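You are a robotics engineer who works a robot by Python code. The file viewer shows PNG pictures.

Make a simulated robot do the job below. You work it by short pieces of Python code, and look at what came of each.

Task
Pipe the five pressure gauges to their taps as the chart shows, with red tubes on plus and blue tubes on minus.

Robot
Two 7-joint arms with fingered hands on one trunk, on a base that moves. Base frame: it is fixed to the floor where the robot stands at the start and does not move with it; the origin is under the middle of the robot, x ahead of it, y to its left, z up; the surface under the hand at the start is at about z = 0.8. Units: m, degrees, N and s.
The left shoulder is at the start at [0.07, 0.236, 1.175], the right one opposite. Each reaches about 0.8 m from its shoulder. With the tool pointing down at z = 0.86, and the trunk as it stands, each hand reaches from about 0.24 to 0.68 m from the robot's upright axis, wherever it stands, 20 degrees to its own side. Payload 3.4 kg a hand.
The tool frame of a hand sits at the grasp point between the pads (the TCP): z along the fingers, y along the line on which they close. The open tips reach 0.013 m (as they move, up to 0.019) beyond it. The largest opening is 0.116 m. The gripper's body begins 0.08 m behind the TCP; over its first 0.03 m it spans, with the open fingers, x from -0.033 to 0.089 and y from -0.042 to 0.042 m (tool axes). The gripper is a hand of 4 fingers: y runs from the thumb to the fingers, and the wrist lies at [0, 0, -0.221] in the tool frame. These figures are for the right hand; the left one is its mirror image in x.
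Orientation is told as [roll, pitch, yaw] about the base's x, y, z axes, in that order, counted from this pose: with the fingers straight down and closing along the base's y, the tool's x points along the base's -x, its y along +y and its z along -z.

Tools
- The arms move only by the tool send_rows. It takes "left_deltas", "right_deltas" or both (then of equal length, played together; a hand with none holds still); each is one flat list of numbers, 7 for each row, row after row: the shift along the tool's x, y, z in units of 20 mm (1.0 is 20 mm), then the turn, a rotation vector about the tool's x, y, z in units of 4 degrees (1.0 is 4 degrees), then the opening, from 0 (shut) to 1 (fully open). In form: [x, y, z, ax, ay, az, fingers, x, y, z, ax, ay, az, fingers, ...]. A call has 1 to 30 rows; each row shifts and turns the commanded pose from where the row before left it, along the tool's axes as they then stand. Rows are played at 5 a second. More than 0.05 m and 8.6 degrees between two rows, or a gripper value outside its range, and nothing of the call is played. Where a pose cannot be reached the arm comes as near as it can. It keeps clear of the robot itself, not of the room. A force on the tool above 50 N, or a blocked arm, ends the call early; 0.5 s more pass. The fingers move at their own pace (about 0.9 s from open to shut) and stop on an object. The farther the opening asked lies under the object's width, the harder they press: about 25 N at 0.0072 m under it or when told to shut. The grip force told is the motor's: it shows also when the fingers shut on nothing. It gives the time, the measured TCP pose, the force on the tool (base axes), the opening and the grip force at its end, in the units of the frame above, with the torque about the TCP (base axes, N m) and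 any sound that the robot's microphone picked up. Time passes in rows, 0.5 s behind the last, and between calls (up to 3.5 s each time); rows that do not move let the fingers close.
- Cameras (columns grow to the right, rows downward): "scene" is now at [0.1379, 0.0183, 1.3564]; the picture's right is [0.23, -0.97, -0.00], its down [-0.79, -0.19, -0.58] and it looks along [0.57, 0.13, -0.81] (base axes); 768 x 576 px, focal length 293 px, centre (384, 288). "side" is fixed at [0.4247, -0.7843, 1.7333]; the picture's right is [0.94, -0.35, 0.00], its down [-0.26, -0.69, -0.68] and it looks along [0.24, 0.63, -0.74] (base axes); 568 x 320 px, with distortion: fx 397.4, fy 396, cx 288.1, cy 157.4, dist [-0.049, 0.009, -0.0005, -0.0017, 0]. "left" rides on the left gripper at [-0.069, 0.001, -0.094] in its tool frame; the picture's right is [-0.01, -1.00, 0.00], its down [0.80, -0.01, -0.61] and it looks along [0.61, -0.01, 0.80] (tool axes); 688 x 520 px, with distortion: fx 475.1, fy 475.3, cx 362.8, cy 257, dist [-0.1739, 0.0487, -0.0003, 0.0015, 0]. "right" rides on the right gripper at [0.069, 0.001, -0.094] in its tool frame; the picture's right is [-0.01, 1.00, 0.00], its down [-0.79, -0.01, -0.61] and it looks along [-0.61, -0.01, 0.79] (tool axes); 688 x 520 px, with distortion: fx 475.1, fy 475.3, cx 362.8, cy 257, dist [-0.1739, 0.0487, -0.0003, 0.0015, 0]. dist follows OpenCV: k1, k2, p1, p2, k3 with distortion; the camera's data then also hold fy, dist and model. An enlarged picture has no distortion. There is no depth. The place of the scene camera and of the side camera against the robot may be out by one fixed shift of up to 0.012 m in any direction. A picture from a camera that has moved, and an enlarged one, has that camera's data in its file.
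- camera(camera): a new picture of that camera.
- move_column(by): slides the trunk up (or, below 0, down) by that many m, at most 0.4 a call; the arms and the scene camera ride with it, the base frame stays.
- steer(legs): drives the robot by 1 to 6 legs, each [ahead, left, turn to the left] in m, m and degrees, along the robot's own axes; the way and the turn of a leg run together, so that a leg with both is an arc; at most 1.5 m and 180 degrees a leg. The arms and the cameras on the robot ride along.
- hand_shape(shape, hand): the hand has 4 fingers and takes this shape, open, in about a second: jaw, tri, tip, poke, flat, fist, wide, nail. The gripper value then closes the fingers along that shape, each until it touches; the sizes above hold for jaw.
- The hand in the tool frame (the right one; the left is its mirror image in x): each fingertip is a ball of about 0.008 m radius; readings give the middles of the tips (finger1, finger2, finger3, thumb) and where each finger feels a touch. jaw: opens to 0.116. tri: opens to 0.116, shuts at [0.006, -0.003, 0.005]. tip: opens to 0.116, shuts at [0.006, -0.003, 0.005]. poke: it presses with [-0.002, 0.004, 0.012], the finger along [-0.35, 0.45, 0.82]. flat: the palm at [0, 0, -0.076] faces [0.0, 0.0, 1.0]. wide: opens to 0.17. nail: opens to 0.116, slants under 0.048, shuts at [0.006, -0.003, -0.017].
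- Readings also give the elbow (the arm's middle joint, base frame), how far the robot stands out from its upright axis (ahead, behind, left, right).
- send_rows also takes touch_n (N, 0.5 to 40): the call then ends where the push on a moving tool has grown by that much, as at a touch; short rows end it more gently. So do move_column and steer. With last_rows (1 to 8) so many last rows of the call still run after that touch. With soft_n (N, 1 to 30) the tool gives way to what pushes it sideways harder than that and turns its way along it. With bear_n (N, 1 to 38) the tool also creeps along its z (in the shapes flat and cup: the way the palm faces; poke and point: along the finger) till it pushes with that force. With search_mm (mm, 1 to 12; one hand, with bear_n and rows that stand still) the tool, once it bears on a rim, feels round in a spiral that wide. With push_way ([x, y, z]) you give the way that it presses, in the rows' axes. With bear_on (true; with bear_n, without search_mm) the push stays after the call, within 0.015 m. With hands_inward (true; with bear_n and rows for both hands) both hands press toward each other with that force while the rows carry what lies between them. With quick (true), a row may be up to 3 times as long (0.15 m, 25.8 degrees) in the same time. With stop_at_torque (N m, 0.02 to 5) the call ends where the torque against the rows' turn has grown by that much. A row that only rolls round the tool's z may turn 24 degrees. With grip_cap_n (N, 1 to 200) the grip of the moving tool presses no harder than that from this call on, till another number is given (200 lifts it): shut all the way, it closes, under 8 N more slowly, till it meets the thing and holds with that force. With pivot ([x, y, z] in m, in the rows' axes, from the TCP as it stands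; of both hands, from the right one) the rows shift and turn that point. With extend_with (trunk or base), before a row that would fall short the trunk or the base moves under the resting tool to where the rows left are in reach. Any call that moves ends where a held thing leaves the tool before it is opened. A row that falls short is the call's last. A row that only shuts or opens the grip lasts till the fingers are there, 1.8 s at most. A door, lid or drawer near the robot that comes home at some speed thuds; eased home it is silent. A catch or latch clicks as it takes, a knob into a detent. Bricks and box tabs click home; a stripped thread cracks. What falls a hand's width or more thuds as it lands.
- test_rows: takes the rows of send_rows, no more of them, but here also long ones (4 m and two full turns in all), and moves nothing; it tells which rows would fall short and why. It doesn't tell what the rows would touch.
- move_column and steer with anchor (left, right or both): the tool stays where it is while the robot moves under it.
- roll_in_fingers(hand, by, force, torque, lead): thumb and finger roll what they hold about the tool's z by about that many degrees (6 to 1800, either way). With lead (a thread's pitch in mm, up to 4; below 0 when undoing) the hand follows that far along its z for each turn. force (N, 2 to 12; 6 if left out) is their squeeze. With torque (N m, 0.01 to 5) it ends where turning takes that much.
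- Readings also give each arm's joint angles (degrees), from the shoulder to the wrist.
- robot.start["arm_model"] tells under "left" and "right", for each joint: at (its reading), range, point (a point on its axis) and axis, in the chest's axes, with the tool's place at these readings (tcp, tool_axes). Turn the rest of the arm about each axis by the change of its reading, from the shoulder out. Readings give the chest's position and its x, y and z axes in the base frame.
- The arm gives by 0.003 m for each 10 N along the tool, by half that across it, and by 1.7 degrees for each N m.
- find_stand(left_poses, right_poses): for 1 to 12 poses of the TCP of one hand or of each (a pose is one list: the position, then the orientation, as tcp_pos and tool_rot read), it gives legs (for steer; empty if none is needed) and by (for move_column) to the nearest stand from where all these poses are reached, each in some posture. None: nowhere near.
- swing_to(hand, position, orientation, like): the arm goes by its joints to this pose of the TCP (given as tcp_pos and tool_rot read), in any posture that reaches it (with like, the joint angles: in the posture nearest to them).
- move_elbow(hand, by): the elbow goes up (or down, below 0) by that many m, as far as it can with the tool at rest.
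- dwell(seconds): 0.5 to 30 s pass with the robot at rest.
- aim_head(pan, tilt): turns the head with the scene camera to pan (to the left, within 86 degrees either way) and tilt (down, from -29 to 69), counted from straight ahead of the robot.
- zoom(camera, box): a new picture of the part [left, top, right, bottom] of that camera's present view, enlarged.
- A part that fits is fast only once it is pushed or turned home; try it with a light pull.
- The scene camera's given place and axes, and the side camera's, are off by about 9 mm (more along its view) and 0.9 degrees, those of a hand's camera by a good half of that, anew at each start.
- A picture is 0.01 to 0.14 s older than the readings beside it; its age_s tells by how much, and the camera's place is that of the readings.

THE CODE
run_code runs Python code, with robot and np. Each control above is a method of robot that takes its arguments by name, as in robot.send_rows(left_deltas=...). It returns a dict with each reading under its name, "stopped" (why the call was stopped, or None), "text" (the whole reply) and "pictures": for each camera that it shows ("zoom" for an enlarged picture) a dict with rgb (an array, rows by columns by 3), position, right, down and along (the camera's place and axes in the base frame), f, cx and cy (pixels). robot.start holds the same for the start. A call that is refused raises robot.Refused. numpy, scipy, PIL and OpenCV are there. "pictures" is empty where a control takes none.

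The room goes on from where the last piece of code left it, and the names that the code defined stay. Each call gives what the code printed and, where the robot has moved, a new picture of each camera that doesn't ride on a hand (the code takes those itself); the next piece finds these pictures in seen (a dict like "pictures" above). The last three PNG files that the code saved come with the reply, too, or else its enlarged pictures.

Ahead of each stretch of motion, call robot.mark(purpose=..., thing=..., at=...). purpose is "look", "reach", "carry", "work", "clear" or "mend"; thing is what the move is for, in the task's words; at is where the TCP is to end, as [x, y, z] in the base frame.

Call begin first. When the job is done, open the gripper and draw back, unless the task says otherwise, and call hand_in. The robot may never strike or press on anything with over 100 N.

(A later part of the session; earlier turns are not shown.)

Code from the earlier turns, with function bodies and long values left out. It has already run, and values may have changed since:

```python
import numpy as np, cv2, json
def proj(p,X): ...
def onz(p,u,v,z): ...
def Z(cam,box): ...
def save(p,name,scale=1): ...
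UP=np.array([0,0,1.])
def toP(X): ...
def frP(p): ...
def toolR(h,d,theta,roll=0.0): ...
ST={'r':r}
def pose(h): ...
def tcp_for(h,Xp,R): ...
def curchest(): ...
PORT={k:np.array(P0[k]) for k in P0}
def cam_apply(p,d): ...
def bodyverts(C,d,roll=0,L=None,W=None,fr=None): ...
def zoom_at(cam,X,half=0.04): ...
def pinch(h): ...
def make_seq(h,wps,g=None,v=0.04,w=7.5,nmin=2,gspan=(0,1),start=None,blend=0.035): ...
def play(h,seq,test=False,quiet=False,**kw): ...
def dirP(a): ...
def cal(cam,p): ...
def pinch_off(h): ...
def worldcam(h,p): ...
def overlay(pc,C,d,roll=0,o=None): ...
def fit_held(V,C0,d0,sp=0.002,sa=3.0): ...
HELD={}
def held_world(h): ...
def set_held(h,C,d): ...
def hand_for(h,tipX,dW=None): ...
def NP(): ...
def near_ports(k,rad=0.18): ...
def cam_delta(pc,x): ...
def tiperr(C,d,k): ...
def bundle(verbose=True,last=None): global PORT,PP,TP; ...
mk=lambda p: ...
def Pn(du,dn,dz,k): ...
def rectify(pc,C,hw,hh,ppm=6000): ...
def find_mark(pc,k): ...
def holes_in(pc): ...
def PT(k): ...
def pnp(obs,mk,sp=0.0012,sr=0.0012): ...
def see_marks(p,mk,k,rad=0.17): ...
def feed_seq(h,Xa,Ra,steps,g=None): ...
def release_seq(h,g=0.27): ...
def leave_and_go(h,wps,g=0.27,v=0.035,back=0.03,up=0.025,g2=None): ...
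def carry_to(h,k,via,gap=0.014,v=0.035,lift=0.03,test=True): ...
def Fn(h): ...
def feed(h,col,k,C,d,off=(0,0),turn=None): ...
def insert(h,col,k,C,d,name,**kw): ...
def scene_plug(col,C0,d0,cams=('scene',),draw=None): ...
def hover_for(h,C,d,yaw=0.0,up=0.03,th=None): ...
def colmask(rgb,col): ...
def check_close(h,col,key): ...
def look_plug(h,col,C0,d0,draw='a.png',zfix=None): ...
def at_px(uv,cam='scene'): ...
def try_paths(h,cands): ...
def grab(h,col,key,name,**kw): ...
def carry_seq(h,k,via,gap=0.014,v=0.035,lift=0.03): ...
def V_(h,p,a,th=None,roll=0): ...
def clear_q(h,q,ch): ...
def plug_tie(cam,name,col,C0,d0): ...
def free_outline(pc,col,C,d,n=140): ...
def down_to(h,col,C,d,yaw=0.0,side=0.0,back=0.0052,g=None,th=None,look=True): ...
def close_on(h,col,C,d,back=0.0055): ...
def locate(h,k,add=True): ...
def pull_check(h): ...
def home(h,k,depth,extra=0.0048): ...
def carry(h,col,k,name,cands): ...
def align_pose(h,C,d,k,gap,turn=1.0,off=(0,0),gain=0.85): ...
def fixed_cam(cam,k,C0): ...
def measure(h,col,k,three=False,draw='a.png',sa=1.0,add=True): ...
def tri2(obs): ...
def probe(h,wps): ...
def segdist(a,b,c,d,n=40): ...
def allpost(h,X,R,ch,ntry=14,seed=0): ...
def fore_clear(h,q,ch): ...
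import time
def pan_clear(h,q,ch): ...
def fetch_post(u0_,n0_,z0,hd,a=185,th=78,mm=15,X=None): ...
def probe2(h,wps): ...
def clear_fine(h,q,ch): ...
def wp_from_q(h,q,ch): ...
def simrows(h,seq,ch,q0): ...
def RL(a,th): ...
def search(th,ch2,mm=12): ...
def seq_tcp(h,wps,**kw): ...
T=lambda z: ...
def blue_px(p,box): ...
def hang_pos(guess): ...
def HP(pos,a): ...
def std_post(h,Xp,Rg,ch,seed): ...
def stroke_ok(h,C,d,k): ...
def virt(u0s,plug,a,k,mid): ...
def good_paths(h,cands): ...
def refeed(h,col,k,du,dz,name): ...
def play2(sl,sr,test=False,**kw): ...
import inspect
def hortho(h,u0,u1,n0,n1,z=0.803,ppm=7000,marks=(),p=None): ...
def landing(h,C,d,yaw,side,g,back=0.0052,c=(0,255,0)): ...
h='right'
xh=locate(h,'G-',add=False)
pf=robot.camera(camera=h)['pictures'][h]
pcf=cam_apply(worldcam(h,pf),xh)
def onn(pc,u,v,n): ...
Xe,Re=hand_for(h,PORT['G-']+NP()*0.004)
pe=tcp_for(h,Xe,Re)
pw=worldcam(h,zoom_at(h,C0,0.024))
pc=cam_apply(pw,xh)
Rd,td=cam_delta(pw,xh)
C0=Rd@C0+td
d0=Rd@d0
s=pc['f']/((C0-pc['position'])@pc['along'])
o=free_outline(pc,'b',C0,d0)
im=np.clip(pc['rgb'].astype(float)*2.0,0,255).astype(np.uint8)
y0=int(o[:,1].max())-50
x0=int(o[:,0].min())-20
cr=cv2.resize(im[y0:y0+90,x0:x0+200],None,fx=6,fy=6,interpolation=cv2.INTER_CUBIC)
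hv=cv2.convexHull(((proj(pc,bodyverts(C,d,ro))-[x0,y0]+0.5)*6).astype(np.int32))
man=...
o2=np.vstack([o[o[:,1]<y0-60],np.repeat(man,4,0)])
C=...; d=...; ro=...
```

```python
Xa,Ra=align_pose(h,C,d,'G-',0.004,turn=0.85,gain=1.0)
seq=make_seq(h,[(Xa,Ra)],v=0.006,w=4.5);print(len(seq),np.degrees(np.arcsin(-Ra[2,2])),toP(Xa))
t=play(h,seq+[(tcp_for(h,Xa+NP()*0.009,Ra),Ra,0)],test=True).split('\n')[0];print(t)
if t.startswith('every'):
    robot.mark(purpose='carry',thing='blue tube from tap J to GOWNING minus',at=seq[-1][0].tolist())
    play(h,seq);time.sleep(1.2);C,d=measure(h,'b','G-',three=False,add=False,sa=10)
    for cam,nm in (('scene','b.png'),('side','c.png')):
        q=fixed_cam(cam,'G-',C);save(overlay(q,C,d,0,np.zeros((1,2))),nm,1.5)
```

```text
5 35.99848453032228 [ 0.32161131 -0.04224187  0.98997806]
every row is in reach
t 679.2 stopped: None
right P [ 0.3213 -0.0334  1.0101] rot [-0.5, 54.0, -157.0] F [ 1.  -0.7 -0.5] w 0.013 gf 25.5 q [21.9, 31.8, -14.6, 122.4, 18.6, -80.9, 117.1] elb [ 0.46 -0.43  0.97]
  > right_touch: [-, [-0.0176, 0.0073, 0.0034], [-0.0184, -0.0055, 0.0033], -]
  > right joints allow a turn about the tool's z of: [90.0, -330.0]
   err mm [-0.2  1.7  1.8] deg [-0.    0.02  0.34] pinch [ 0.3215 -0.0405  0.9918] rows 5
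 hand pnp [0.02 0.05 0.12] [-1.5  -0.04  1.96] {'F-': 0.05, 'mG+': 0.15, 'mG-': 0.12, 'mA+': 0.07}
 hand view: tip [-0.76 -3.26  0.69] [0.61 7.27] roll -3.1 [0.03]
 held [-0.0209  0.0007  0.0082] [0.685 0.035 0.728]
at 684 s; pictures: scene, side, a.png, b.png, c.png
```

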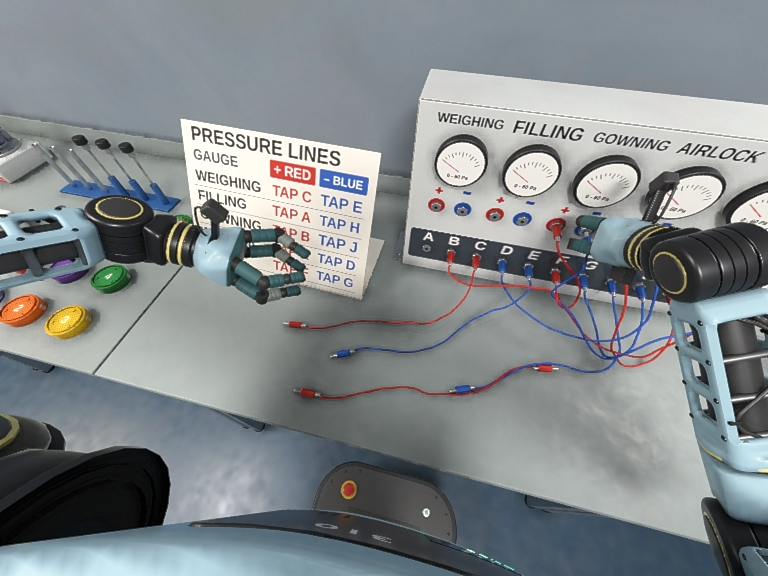

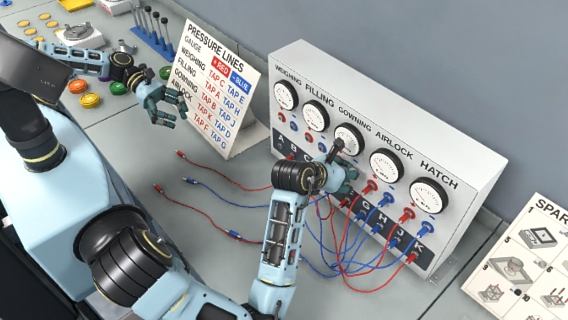

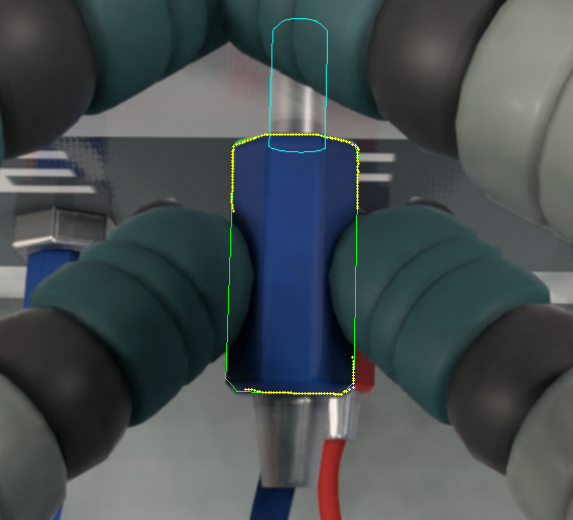

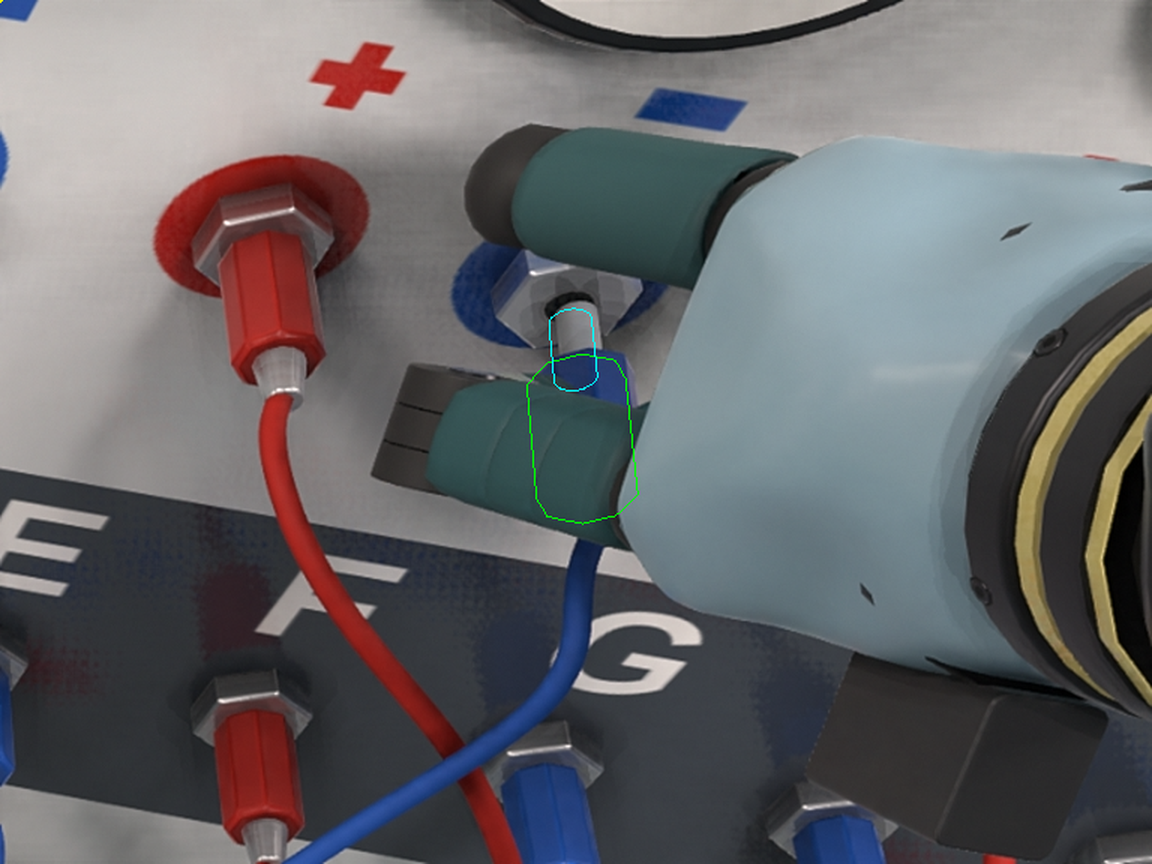

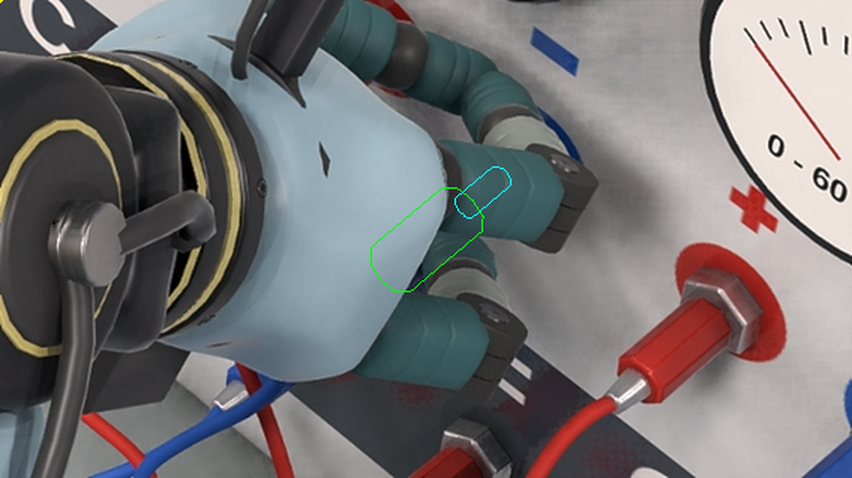

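```python
HG=(np.array([-0.01972552,0.0008261,0.00616794]),np.array([0.63103091,0.03156135,0.77511539]))
def known(h,k,H,draw=True):
    HELD[h]=H;xh=locate(h,k,add=False);C0,d0=held_world(h);pw=worldcam(h,zoom_at(h,C0,0.024));pc=cam_apply(pw,xh);Rd,td=cam_delta(pw,xh);C=Rd@C0+td;d=Rd@d0
    print('tip',[a.round(2) for a in tiperr(C,d,k)])
    q=fixed_cam('scene',k,C);im=overlay(q,C,d,0,np.zeros((1,2)));c=proj(q,PORT[k]);cv2.circle(im,(int(c[0]),int(c[1])),2,(255,0,0),-1)
    x,y=int(c[0]),int(c[1]);im=cv2.resize(im[max(0,y-80):y+140,max(0,x-110):x+110],(520,520),interpolation=cv2.INTER_CUBIC)
    save(np.hstack([overlay(pc,C,d,0,np.zeros((1,2)))[:,100:-100],im]),'a.png',1.3);return C,d
C,d=known(h,'G-',HG)
```

```text
hand pnp [0.03 0.04 0.12] [-1.55 -0.06  1.93] {'F-': 0.05, 'mG+': 0.16, 'mG-': 0.11, 'mA+': 0.06}
tip [array([-0.78, -4.  ,  0.97]), array([0.39, 3.16])]
Traceback (most recent call last):
  File "code216", line 8, in <module>
    C,d=known(h,'G-',HG)
        ~~~~~^^^^^^^^^^^
  File "code216", line 7, in known
    save(np.hstack([overlay(pc,C,d,0,np.zeros((1,2)))[:,100:-100],im]),'a.png',1.3);return C,d
         ~~~~~~~~~^^^^^^^^^^^^^^^^^^^^^^^^^^^^^^^^^^^^^^^^^^^^^^^^^^^^
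ValueError: all the input array dimensions except for the concatenation axis must match exactly, but along dimension 0, the array at index 0 has size 516 and the array at index 1 has size 520
at 689 s; pictures: 2320_zoom.png, 2322_zoom.png, 2324_zoom.png
```

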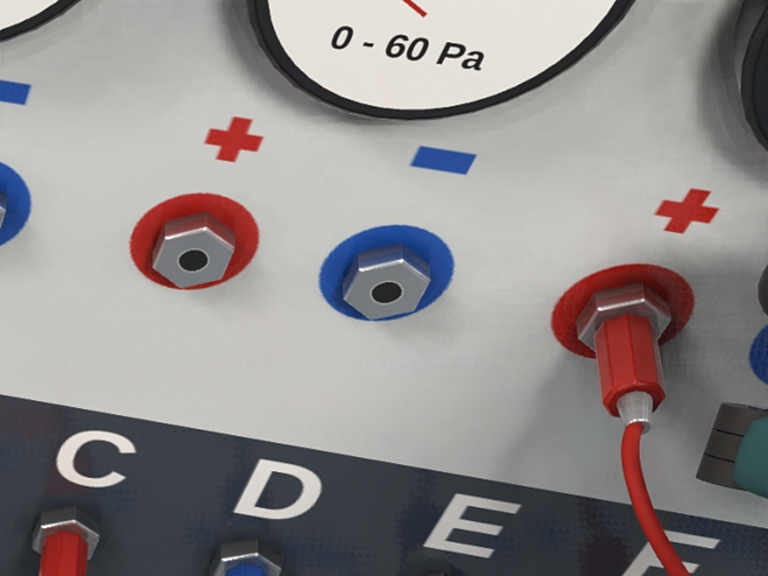

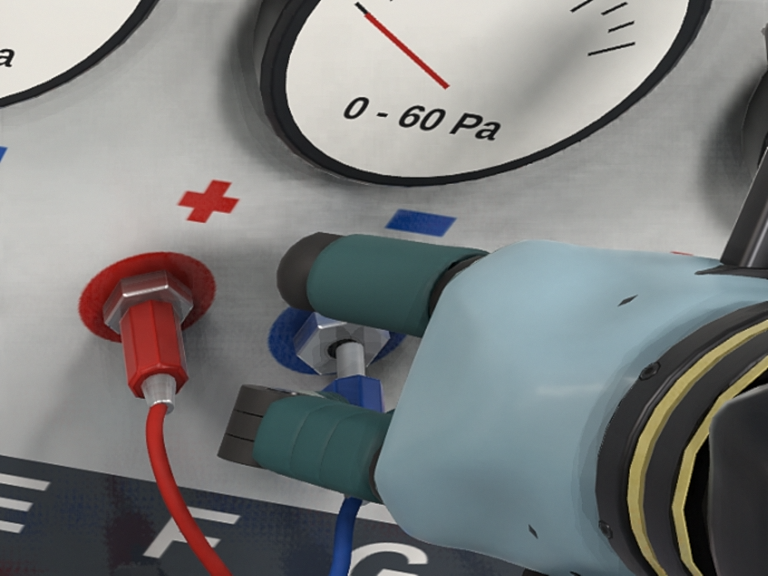

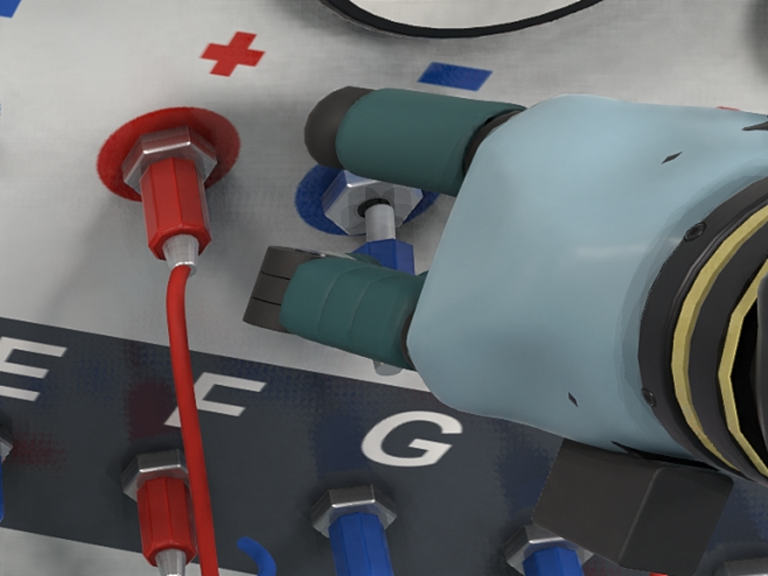

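```python
r_=robot.dwell(seconds=0.5) if False else None
save(zoom_at('scene',frP([0.3,-0.1,0.88]),0.16),'a.png',1.6)
save(zoom_at('side',frP([0.33,-0.1,0.88]),0.16),'b.png',2.0)
save(robot.camera(camera='right')['pictures']['right'],'c.png',1.5)
```

```text
at 691 s; pictures: a.png, b.png, c.png
```

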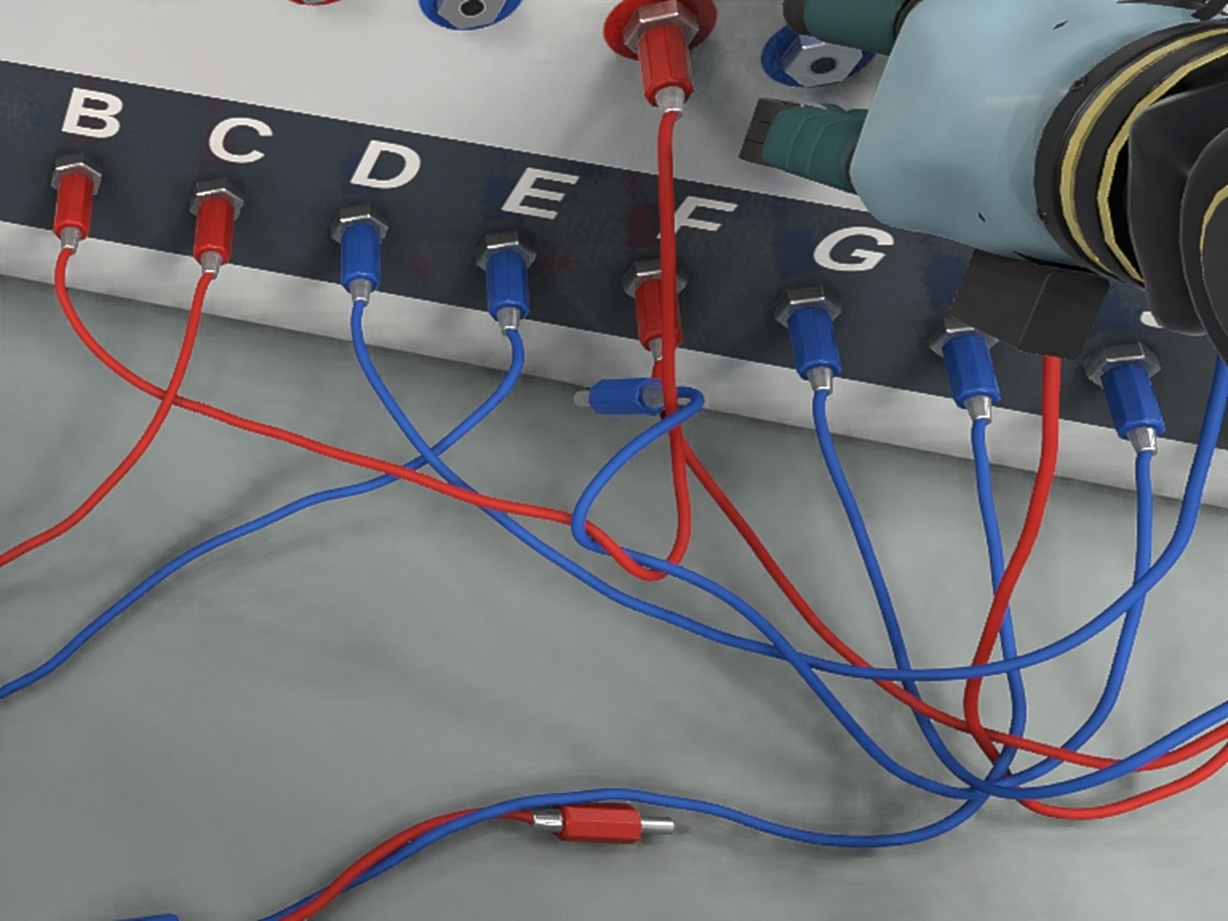

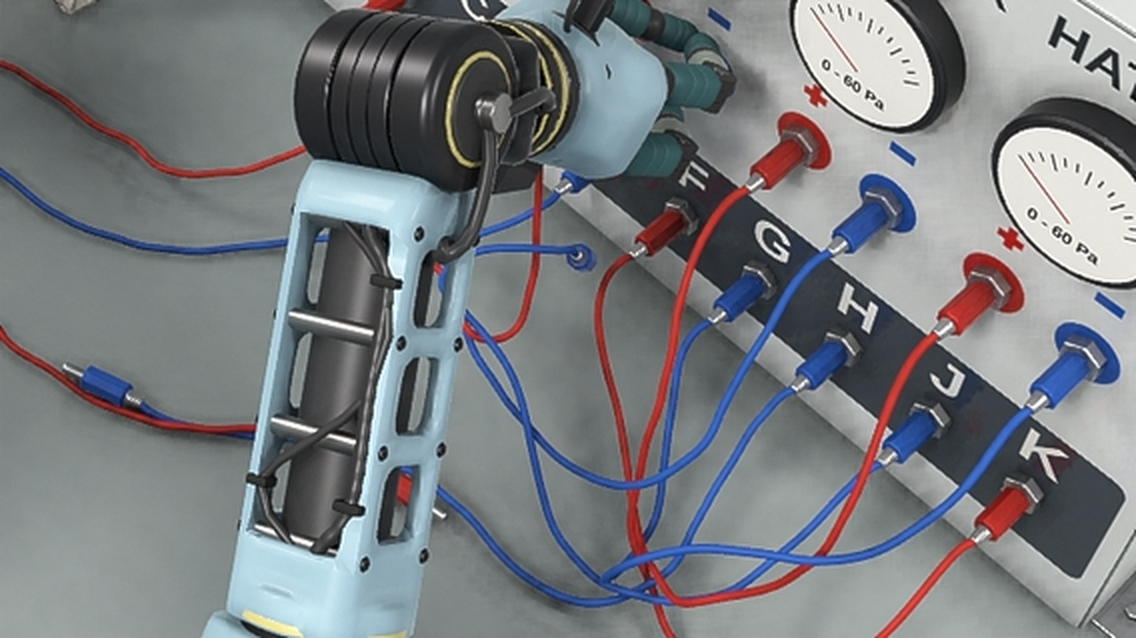

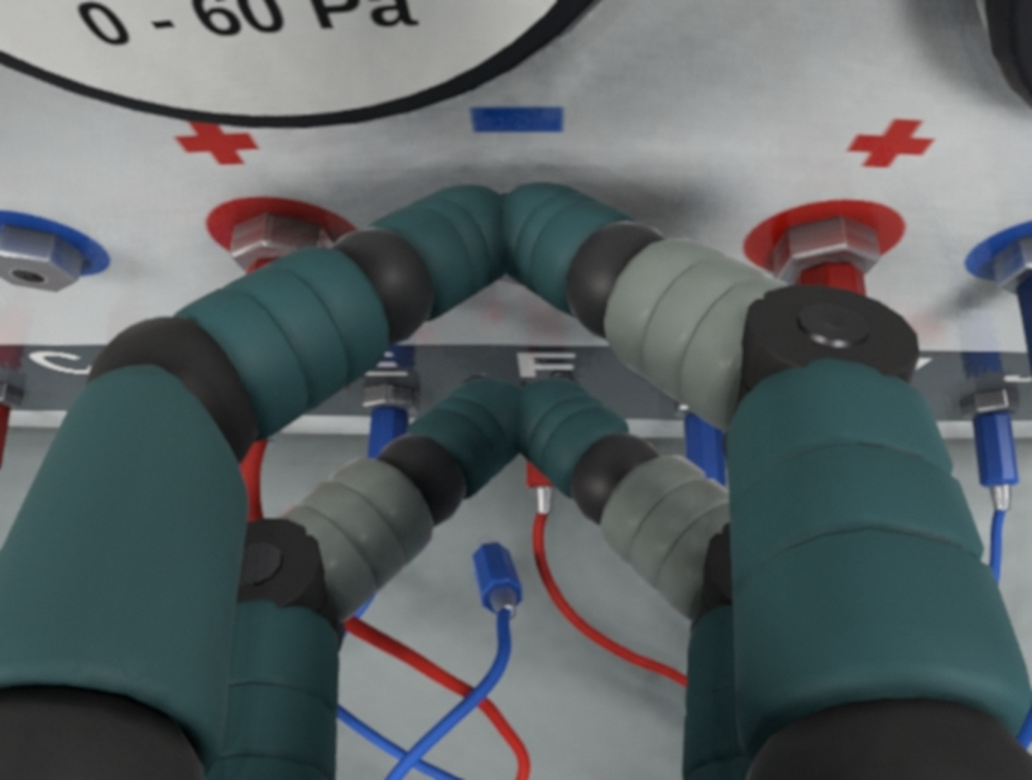

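```python
PS=cal('scene',zoom_at('scene',frP([0.3,-0.09,0.84]),0.085));PD=cal('side',zoom_at('side',frP([0.3,-0.09,0.84]),0.085));PR=worldcam('right',Z('right',[170,260,514,520]))
def grid(p,name,sc=1.5,st=50):
    im=cv2.resize(np.ascontiguousarray(p['rgb']),None,fx=sc,fy=sc,interpolation=cv2.INTER_CUBIC);H,W=p['rgb'].shape[:2]
    for x in range(0,W,st): im[:,int(x*sc)]=im[:,int(x*sc)]*0.75+60;cv2.putText(im,str(x),(int(x*sc)+2,12),0,0.4,(255,255,0),1)
    for y in range(0,H,st): im[int(y*sc)]=im[int(y*sc)]*0.75+60;cv2.putText(im,str(y),(2,int(y*sc)-2),0,0.4,(255,255,0),1)
    save(im,name)
grid(PS,'a.png');grid(PD,'b.png',2);grid(PR,'c.png')
print(toP(PS['position']),toP(PD['position']),toP(PR['position']))
```

```text
[ 0.05669377 -0.47303778  1.35399275] [ 0.68969791 -0.55664838  1.7345864 ] [ 0.32945484 -0.07056686  1.11810955]
at 691 s; pictures: a.png, b.png, c.png
```

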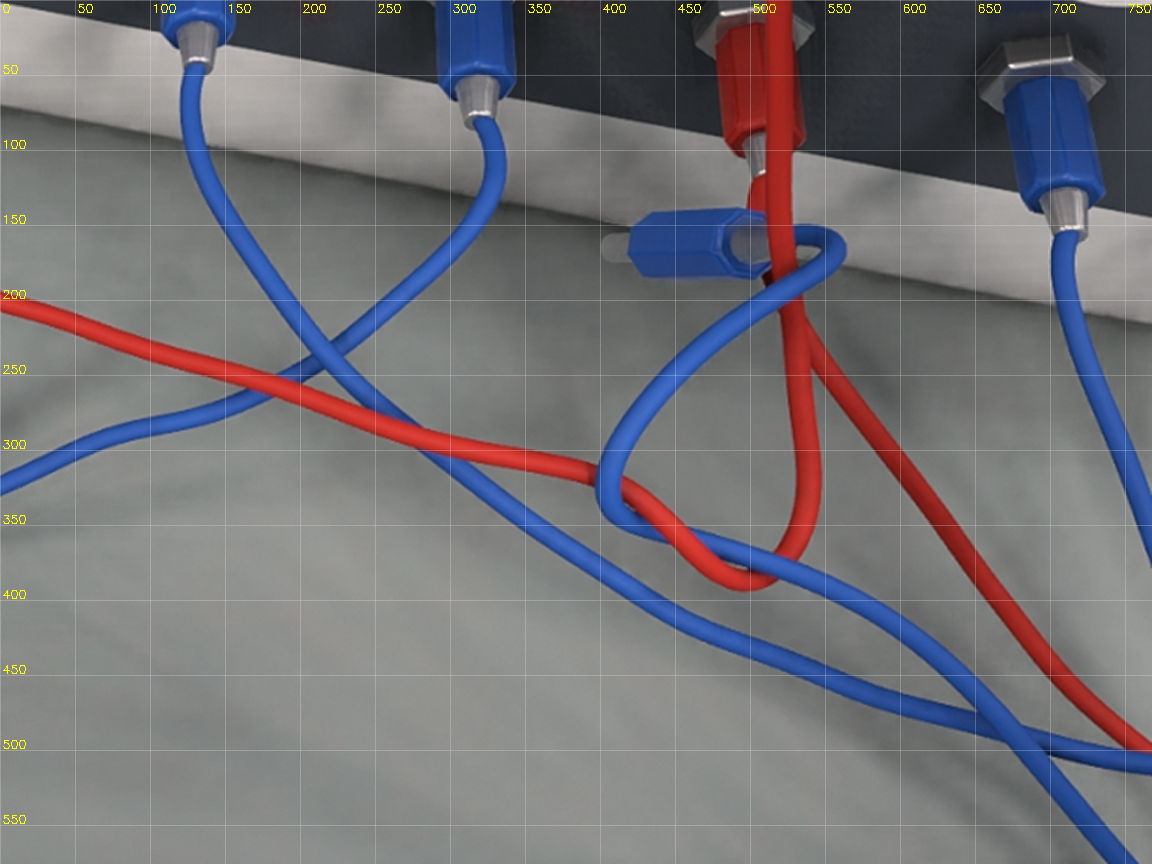

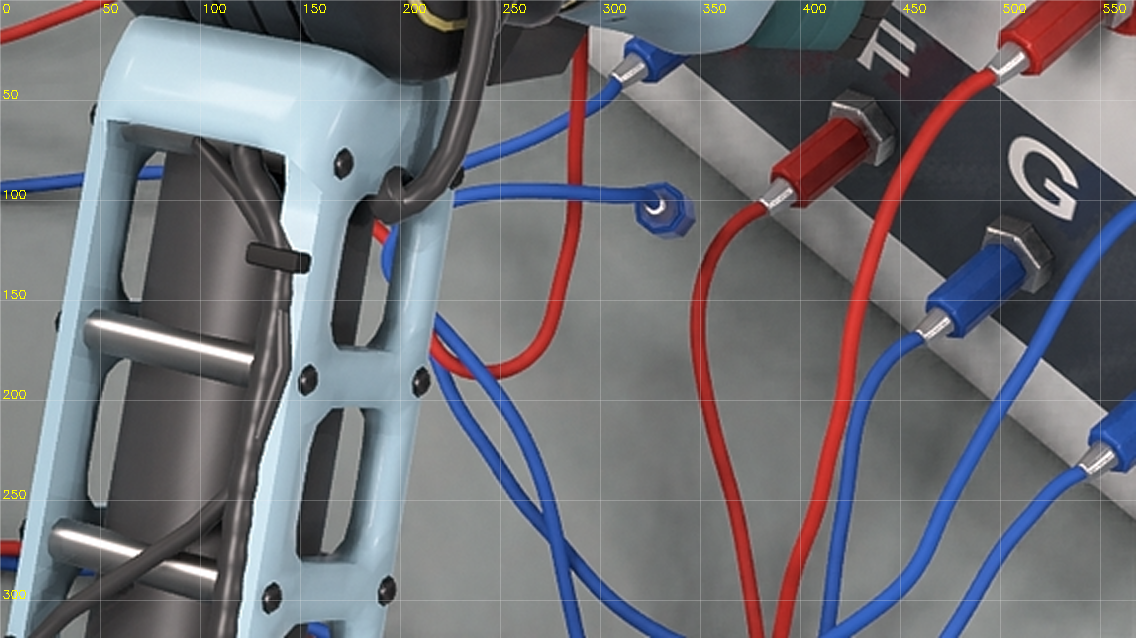

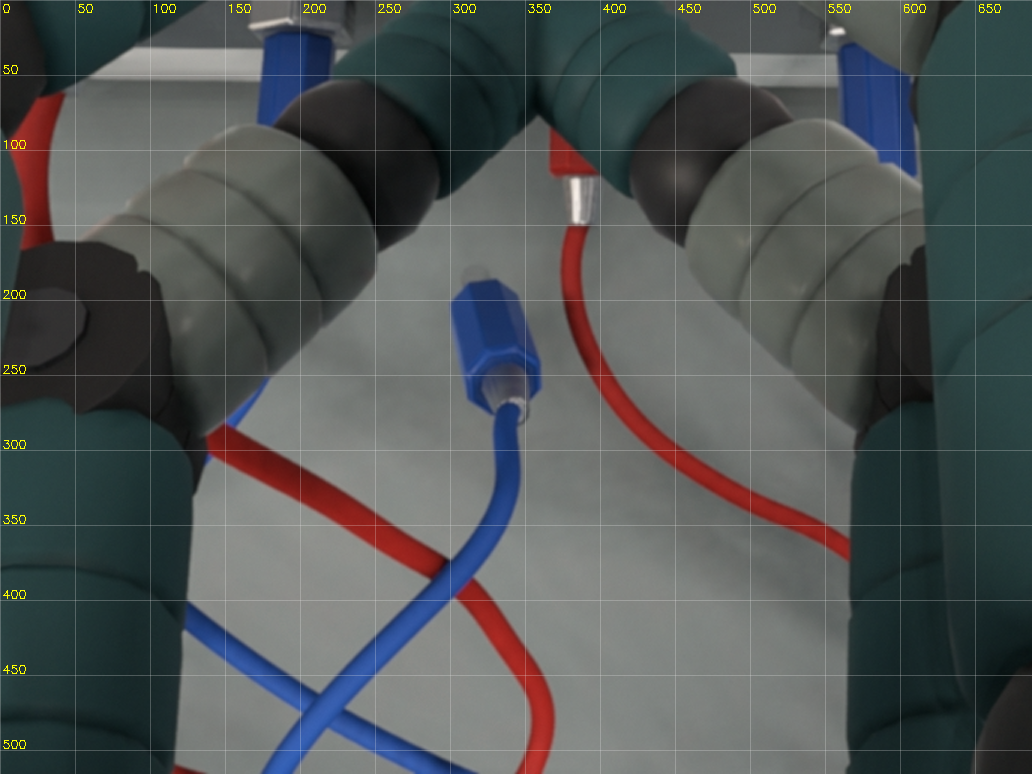

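```python
for nm,ob in {'ferrule':[(PS,(522,160)),(PD,(327,103)),(PR,(340,272))],'tip':[(PS,(405,164)),(PR,(317,182))],'body rear':[(PS,(495,162)),(PD,(331,104)),(PR,(335,250))],'cross':[(PS,(528,188)),(PR,(303,385)),(PD,(287,95))]}.items():
    X,e=tri2([(p_,np.array(uv,float)) for p_,uv in ob]);print(nm,toP(X).round(3),e)
def dens(pl,n=300):
    pl=np.array(pl,float);t=np.r_[0,np.cumsum(np.linalg.norm(np.diff(pl,axis=0),axis=1))];tt=np.linspace(0,t[-1],n);return np.c_[np.interp(tt,t,pl[:,0]),np.interp(tt,t,pl[:,1])]
def match(pa,uvs,pb,pl):
    D_=dens(pl)
    for uv in uvs:
        zs=np.linspace(0.795,1.0,400);Xs=np.array([onz(pa,*uv,z) for z in zs]);q=proj(pb,Xs);dd=np.linalg.norm(q[:,None]-D_[None],axis=2).min(1);i=dd.argmin();print(uv,toP(Xs[i]).round(3),round(dd[i],1))
print('b3 plug strand');match(PS,[(556,168),(480,215),(440,248),(415,285)],PR,[(340,272),(340,320),(330,355),(303,385),(215,470),(180,515)])
print('r5 rising');match(PS,[(520,100),(530,230),(540,300),(535,350),(500,385)],PD,[(290,20),(287,95),(282,140),(270,175),(245,186),(225,180),(215,168)])
print('b3 J strand');match(PS,[(520,372),(570,395),(620,430),(670,485),(740,565)],PD,[(218,160),(250,195),(268,230),(278,275),(287,319)])
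print('b2');match(PS,[(400,385),(480,428),(560,460),(650,485),(740,505)],PD,[(216,178),(235,210),(275,265),(310,300),(340,319)])
```

```text
ferrule [ 0.314 -0.077  0.894] [array([-0.2, -1.1]), array([-0. ,  0.5]), array([-0.2,  0.4])]
tip [ 0.303 -0.052  0.852] [array([1. , 0.9]), array([-0.9, -0.8])]
body rear [ 0.312 -0.072  0.885] [array([ 0.9, -2. ]), array([-1. ,  1.2]), array([-0.4, -1.1])]
cross [ 0.307 -0.1    0.911] [array([ 4.3, -3.3]), array([-8. , -1.8]), array([-0. ,  3.5])]
b3 plug strand
(556, 168) [ 0.315 -0.091  0.909] 0.3
(480, 215) [ 0.313 -0.082  0.872] 0.5
(440, 248) [ 0.312 -0.08   0.851] 0.4
(415, 285) [ 0.283 -0.127  0.894] 0.3
r5 rising
(520, 100) [ 0.295 -0.089  0.931] 0.5
(530, 230) [ 0.311 -0.106  0.899] 0.4
(540, 300) [ 0.319 -0.118  0.886] 0.5
(535, 350) [ 0.319 -0.131  0.881] 0.3
(500, 385) [ 0.308 -0.145  0.882] 2.6
b3 J strand
(520, 372) [ 0.314 -0.139  0.881] 0.1
(570, 395) [ 0.328 -0.14   0.878] 0.2
(620, 430) [ 0.343 -0.145  0.873] 0.1
(670, 485) [ 0.358 -0.154  0.865] 0.1
(740, 565) [ 0.378 -0.168  0.858] 7.5
b2
(400, 385) [ 0.294 -0.134  0.857] 0.2
(480, 428) [ 0.319 -0.138  0.85 ] 0.2
(560, 460) [ 0.34  -0.142  0.848] 0.2
(650, 485) [ 0.364 -0.143  0.847] 0.2
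(740, 505) [ 0.378 -0.152  0.861] 4.4
at 691 s; pictures: none, as the robot has not moved
```

```python
h='right';HELD.pop(h,None) if False else None
Xs=frP([0.340,-0.1440,0.8742]);Rs=toolR(h,dirP(148),35)
Xh=Xs-Rs[:,2]*0.016+UP*0.024
X0,R0=pinch(h)
seq=make_seq(h,[(X0-NP()*0.05,R0),V_(h,[0.345,-0.145,0.965],125,35),(Xh,Rs)],g=0.2,v=0.035,gspan=(0.3,0.8))
pull=make_seq(h,[V_(h,[0.46,-0.21,0.93],150,35),V_(h,[0.495,-0.25,0.975],158,30)],start=(Xs,Rs),g=0.0,v=0.03)
print(len(seq),len(pull),play(h,seq+[(tcp_for(h,Xs,Rs),Rs,0.2)]+pull,test=True).split('\n')[0])
ch=curchest();print(simrows(h,seq+[(tcp_for(h,Xs,Rs),Rs,0.2)]+pull,ch,np.array(ST['r'][h+'_joint angles']))[-1].round(0))
for p_,R_,g_ in seq: print(toP(p_+R_@pinch_off(h)).round(3),toP(p_-R_[:,2]*0.221).round(3),round(g_,2))
```

```text
10 9 every row is in reach
[-26.  51.  47.  99. 118. -96.  17.]
[ 0.322 -0.058  0.992] [ 0.328 -0.229  1.14 ] 0.0
[ 0.323 -0.088  0.991] [ 0.334 -0.26   1.139] 0.0
[ 0.327 -0.103  0.985] [ 0.357 -0.273  1.133] 0.0
[ 0.333 -0.116  0.979] [ 0.384 -0.281  1.126] 0.04
[ 0.338 -0.128  0.973] [ 0.41  -0.285  1.119] 0.08
[ 0.343 -0.14   0.967] [ 0.435 -0.287  1.112] 0.12
[ 0.346 -0.146  0.954] [ 0.457 -0.281  1.099] 0.17
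[ 0.348 -0.148  0.935] [ 0.475 -0.267  1.08 ] 0.2
[ 0.35  -0.15   0.917] [ 0.492 -0.252  1.062] 0.2
[ 0.351 -0.151  0.907] [ 0.499 -0.243  1.053] 0.2
at 691 s; pictures: scene, side
```

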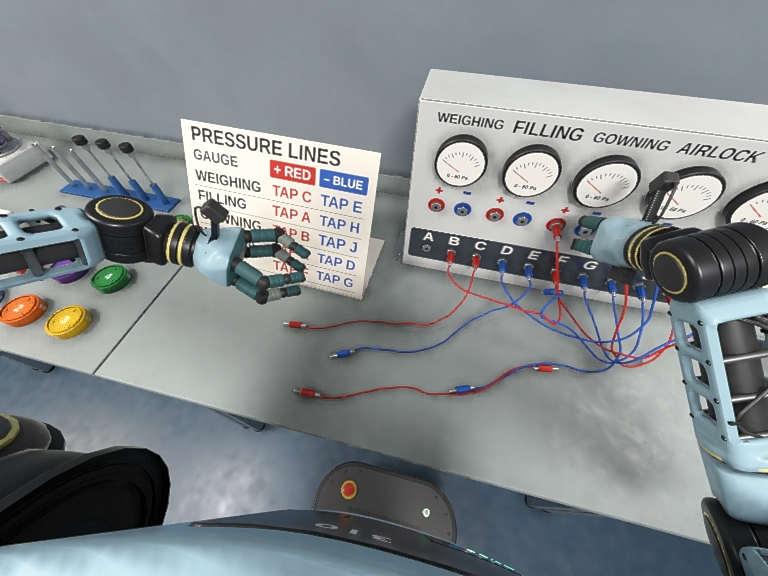

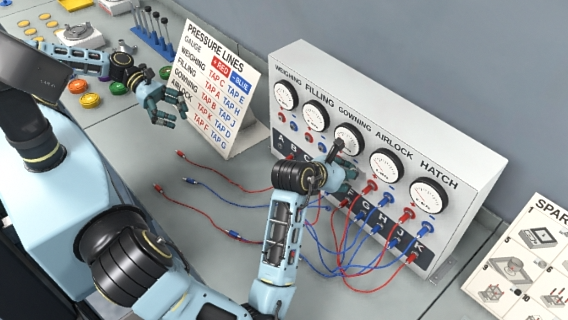

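```python
robot.mark(purpose='mend',thing='blue tube from tap J, whose plug slipped out of the fingers',at=seq[-1][0].tolist())
play(h,seq);time.sleep(1.2)
PS=cal('scene',zoom_at('scene',Xs,0.07));PD=cal('side',zoom_at('side',Xs,0.07));PR=worldcam('right',zoom_at('right',Xs,0.06))
def dots(p,pts):
    q=dict(p);im=np.ascontiguousarray(p['rgb']).copy()
    for X in pts: c=proj(p,X);cv2.circle(im,(int(c[0]),int(c[1])),3,(0,255,0),1)
    q['rgb']=im;return q
pts=[frP(x) for x in ([0.314,-0.139,0.881],[0.328,-0.14,0.878],[0.343,-0.145,0.873],[0.358,-0.154,0.865])]
grid(dots(PS,pts),'a.png',1.3);grid(dots(PD,pts),'b.png',1.8);grid(dots(PR,pts),'c.png',1.4)
```

```text
t 693.2 stopped: None
right P [ 0.3442 -0.1478  0.9223] rot [0.4, 54.7, -100.6] F [ 0.2 -0.2  0. ] w 0.0236 gf 0.1 q [-9.6, 47.6, 11.8, 113.3, 91.3, -66.8, 39.0] elb [ 0.53 -0.54  0.99]
  > right joints allow a turn about the tool's z of: [130.0, -210.0]
   err mm [-1.2 -0.5 -3.5] deg [ 0.04 -0.38 -0.35] pinch [ 0.35   -0.1515  0.9039] rows 10
at 693 s; pictures: scene, side, a.png, b.png, c.png
```

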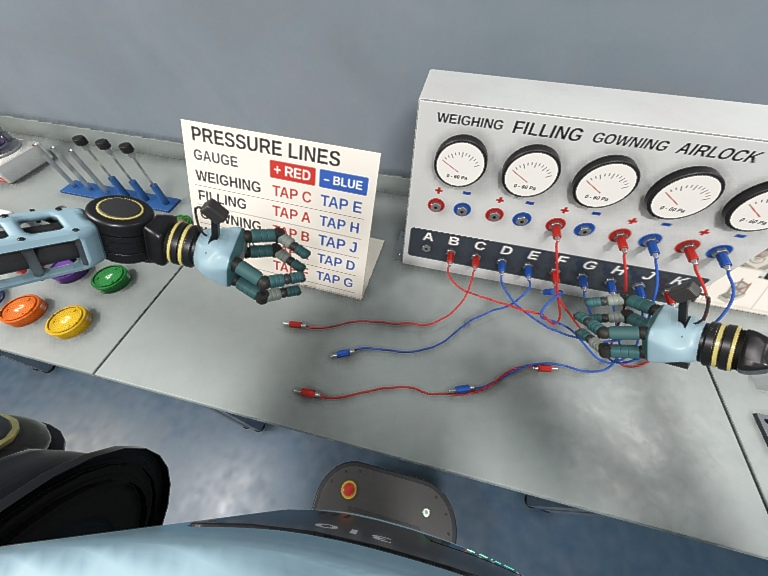

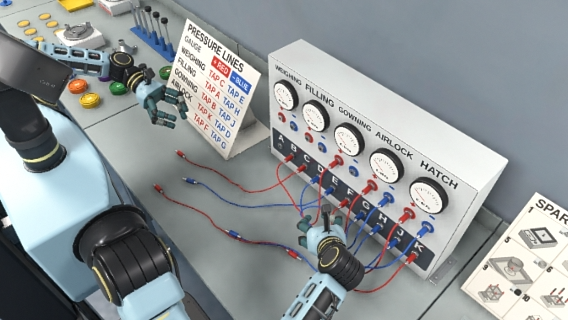

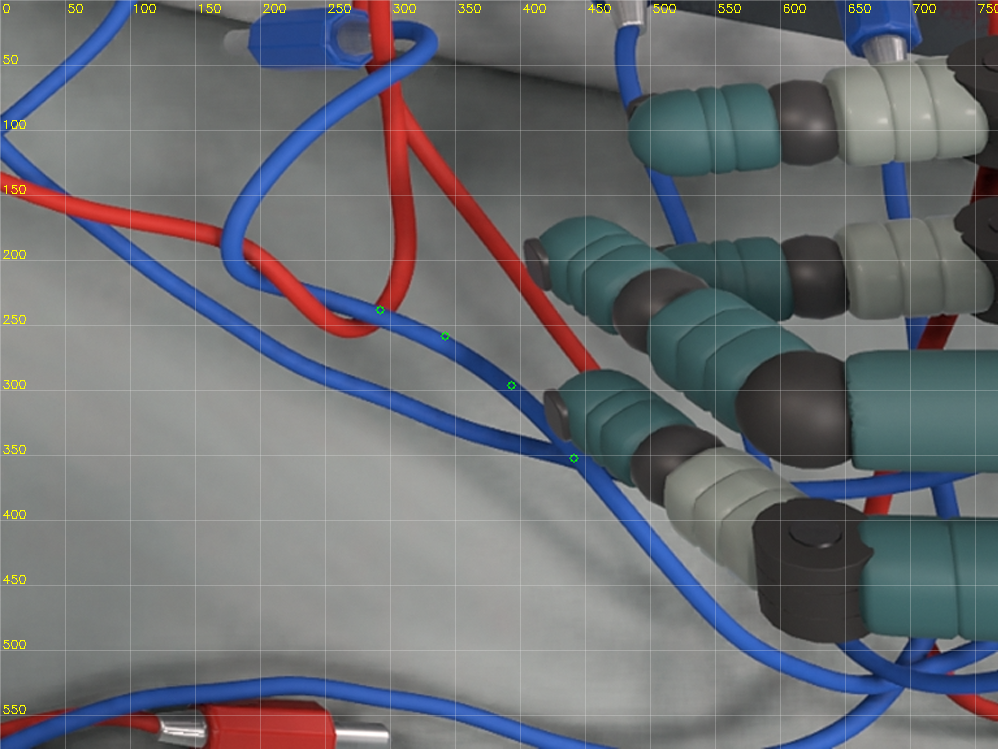

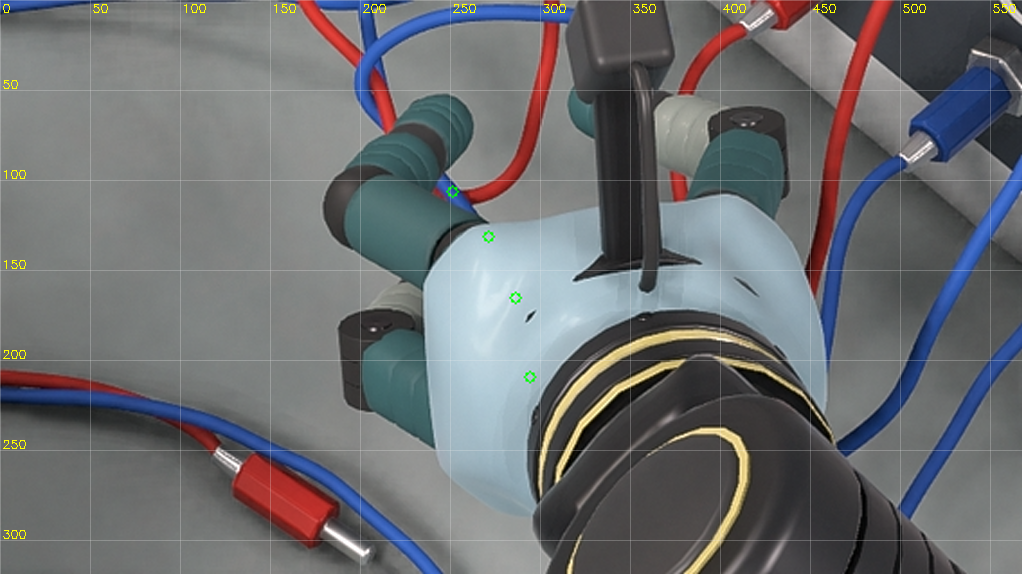

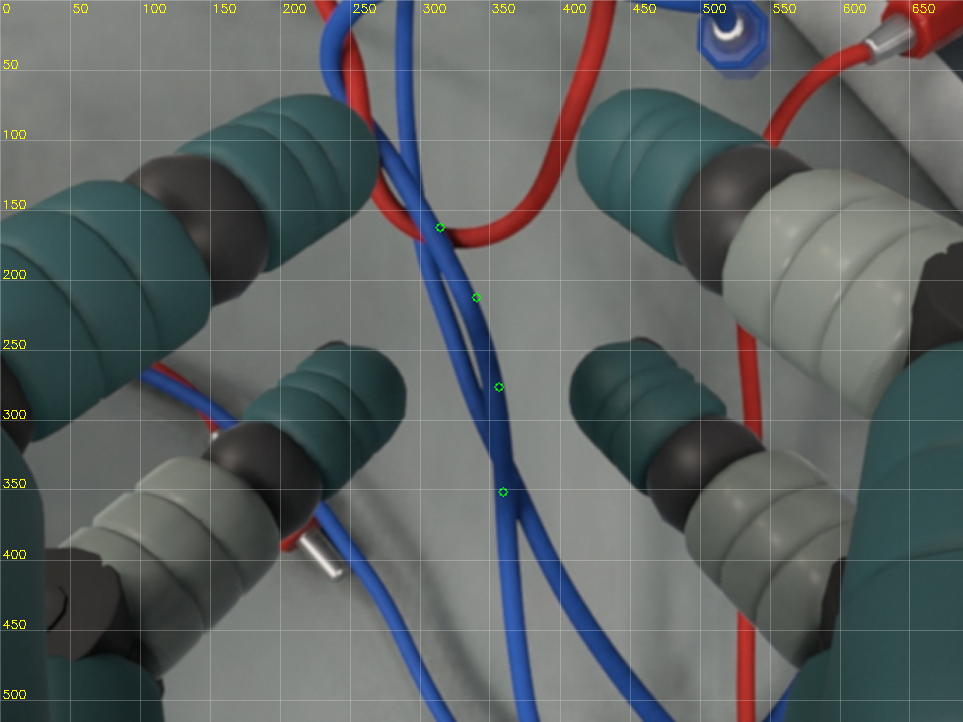

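```python
Xs=frP([0.3395,-0.1445,0.8735])
seq=make_seq(h,[(Xs,Rs)],g=0.17,v=0.012);pp=seq[-1][0]
robot.mark(purpose='mend',thing='blue tube from tap J',at=pp.tolist())
res=play(h,seq+[(pp,Rs,0.17),(pp,Rs,0.06),(pp,Rs,0.0)],grip_cap_n=12);print(res[h+'_fingertips']);time.sleep(1.0)
save(zoom_at('right',Xs,0.045),'a.png',1.3);save(zoom_at('scene',Xs,0.07),'b.png',1.2)
```

```text
t 696.2 stopped: None
right P [ 0.3351 -0.1397  0.894 ] rot [-0.1, 55.1, -100.5] F [ 0.8 -0.1  0.6] w 0.0 gf 12.1 q [-7.6, 45.3, 6.8, 109.4, 89.5, -64.7, 35.6] elb [ 0.52 -0.54  0.98]
  > right joints allow a turn about the tool's z of: [130.0, -200.0]
   err mm [1.4 1.2 2.1] deg [0.   0.12 0.16] pinch [ 0.3409 -0.1433  0.8756] rows 7
[[0.0194, 0.0054, 0.0064], [-0.018, 0.0104, 0.0039], [-0.0194, -0.0108, 0.0042], [0.0192, -0.0066, 0.0058]]
at 696 s; pictures: scene, side, a.png, b.png
```

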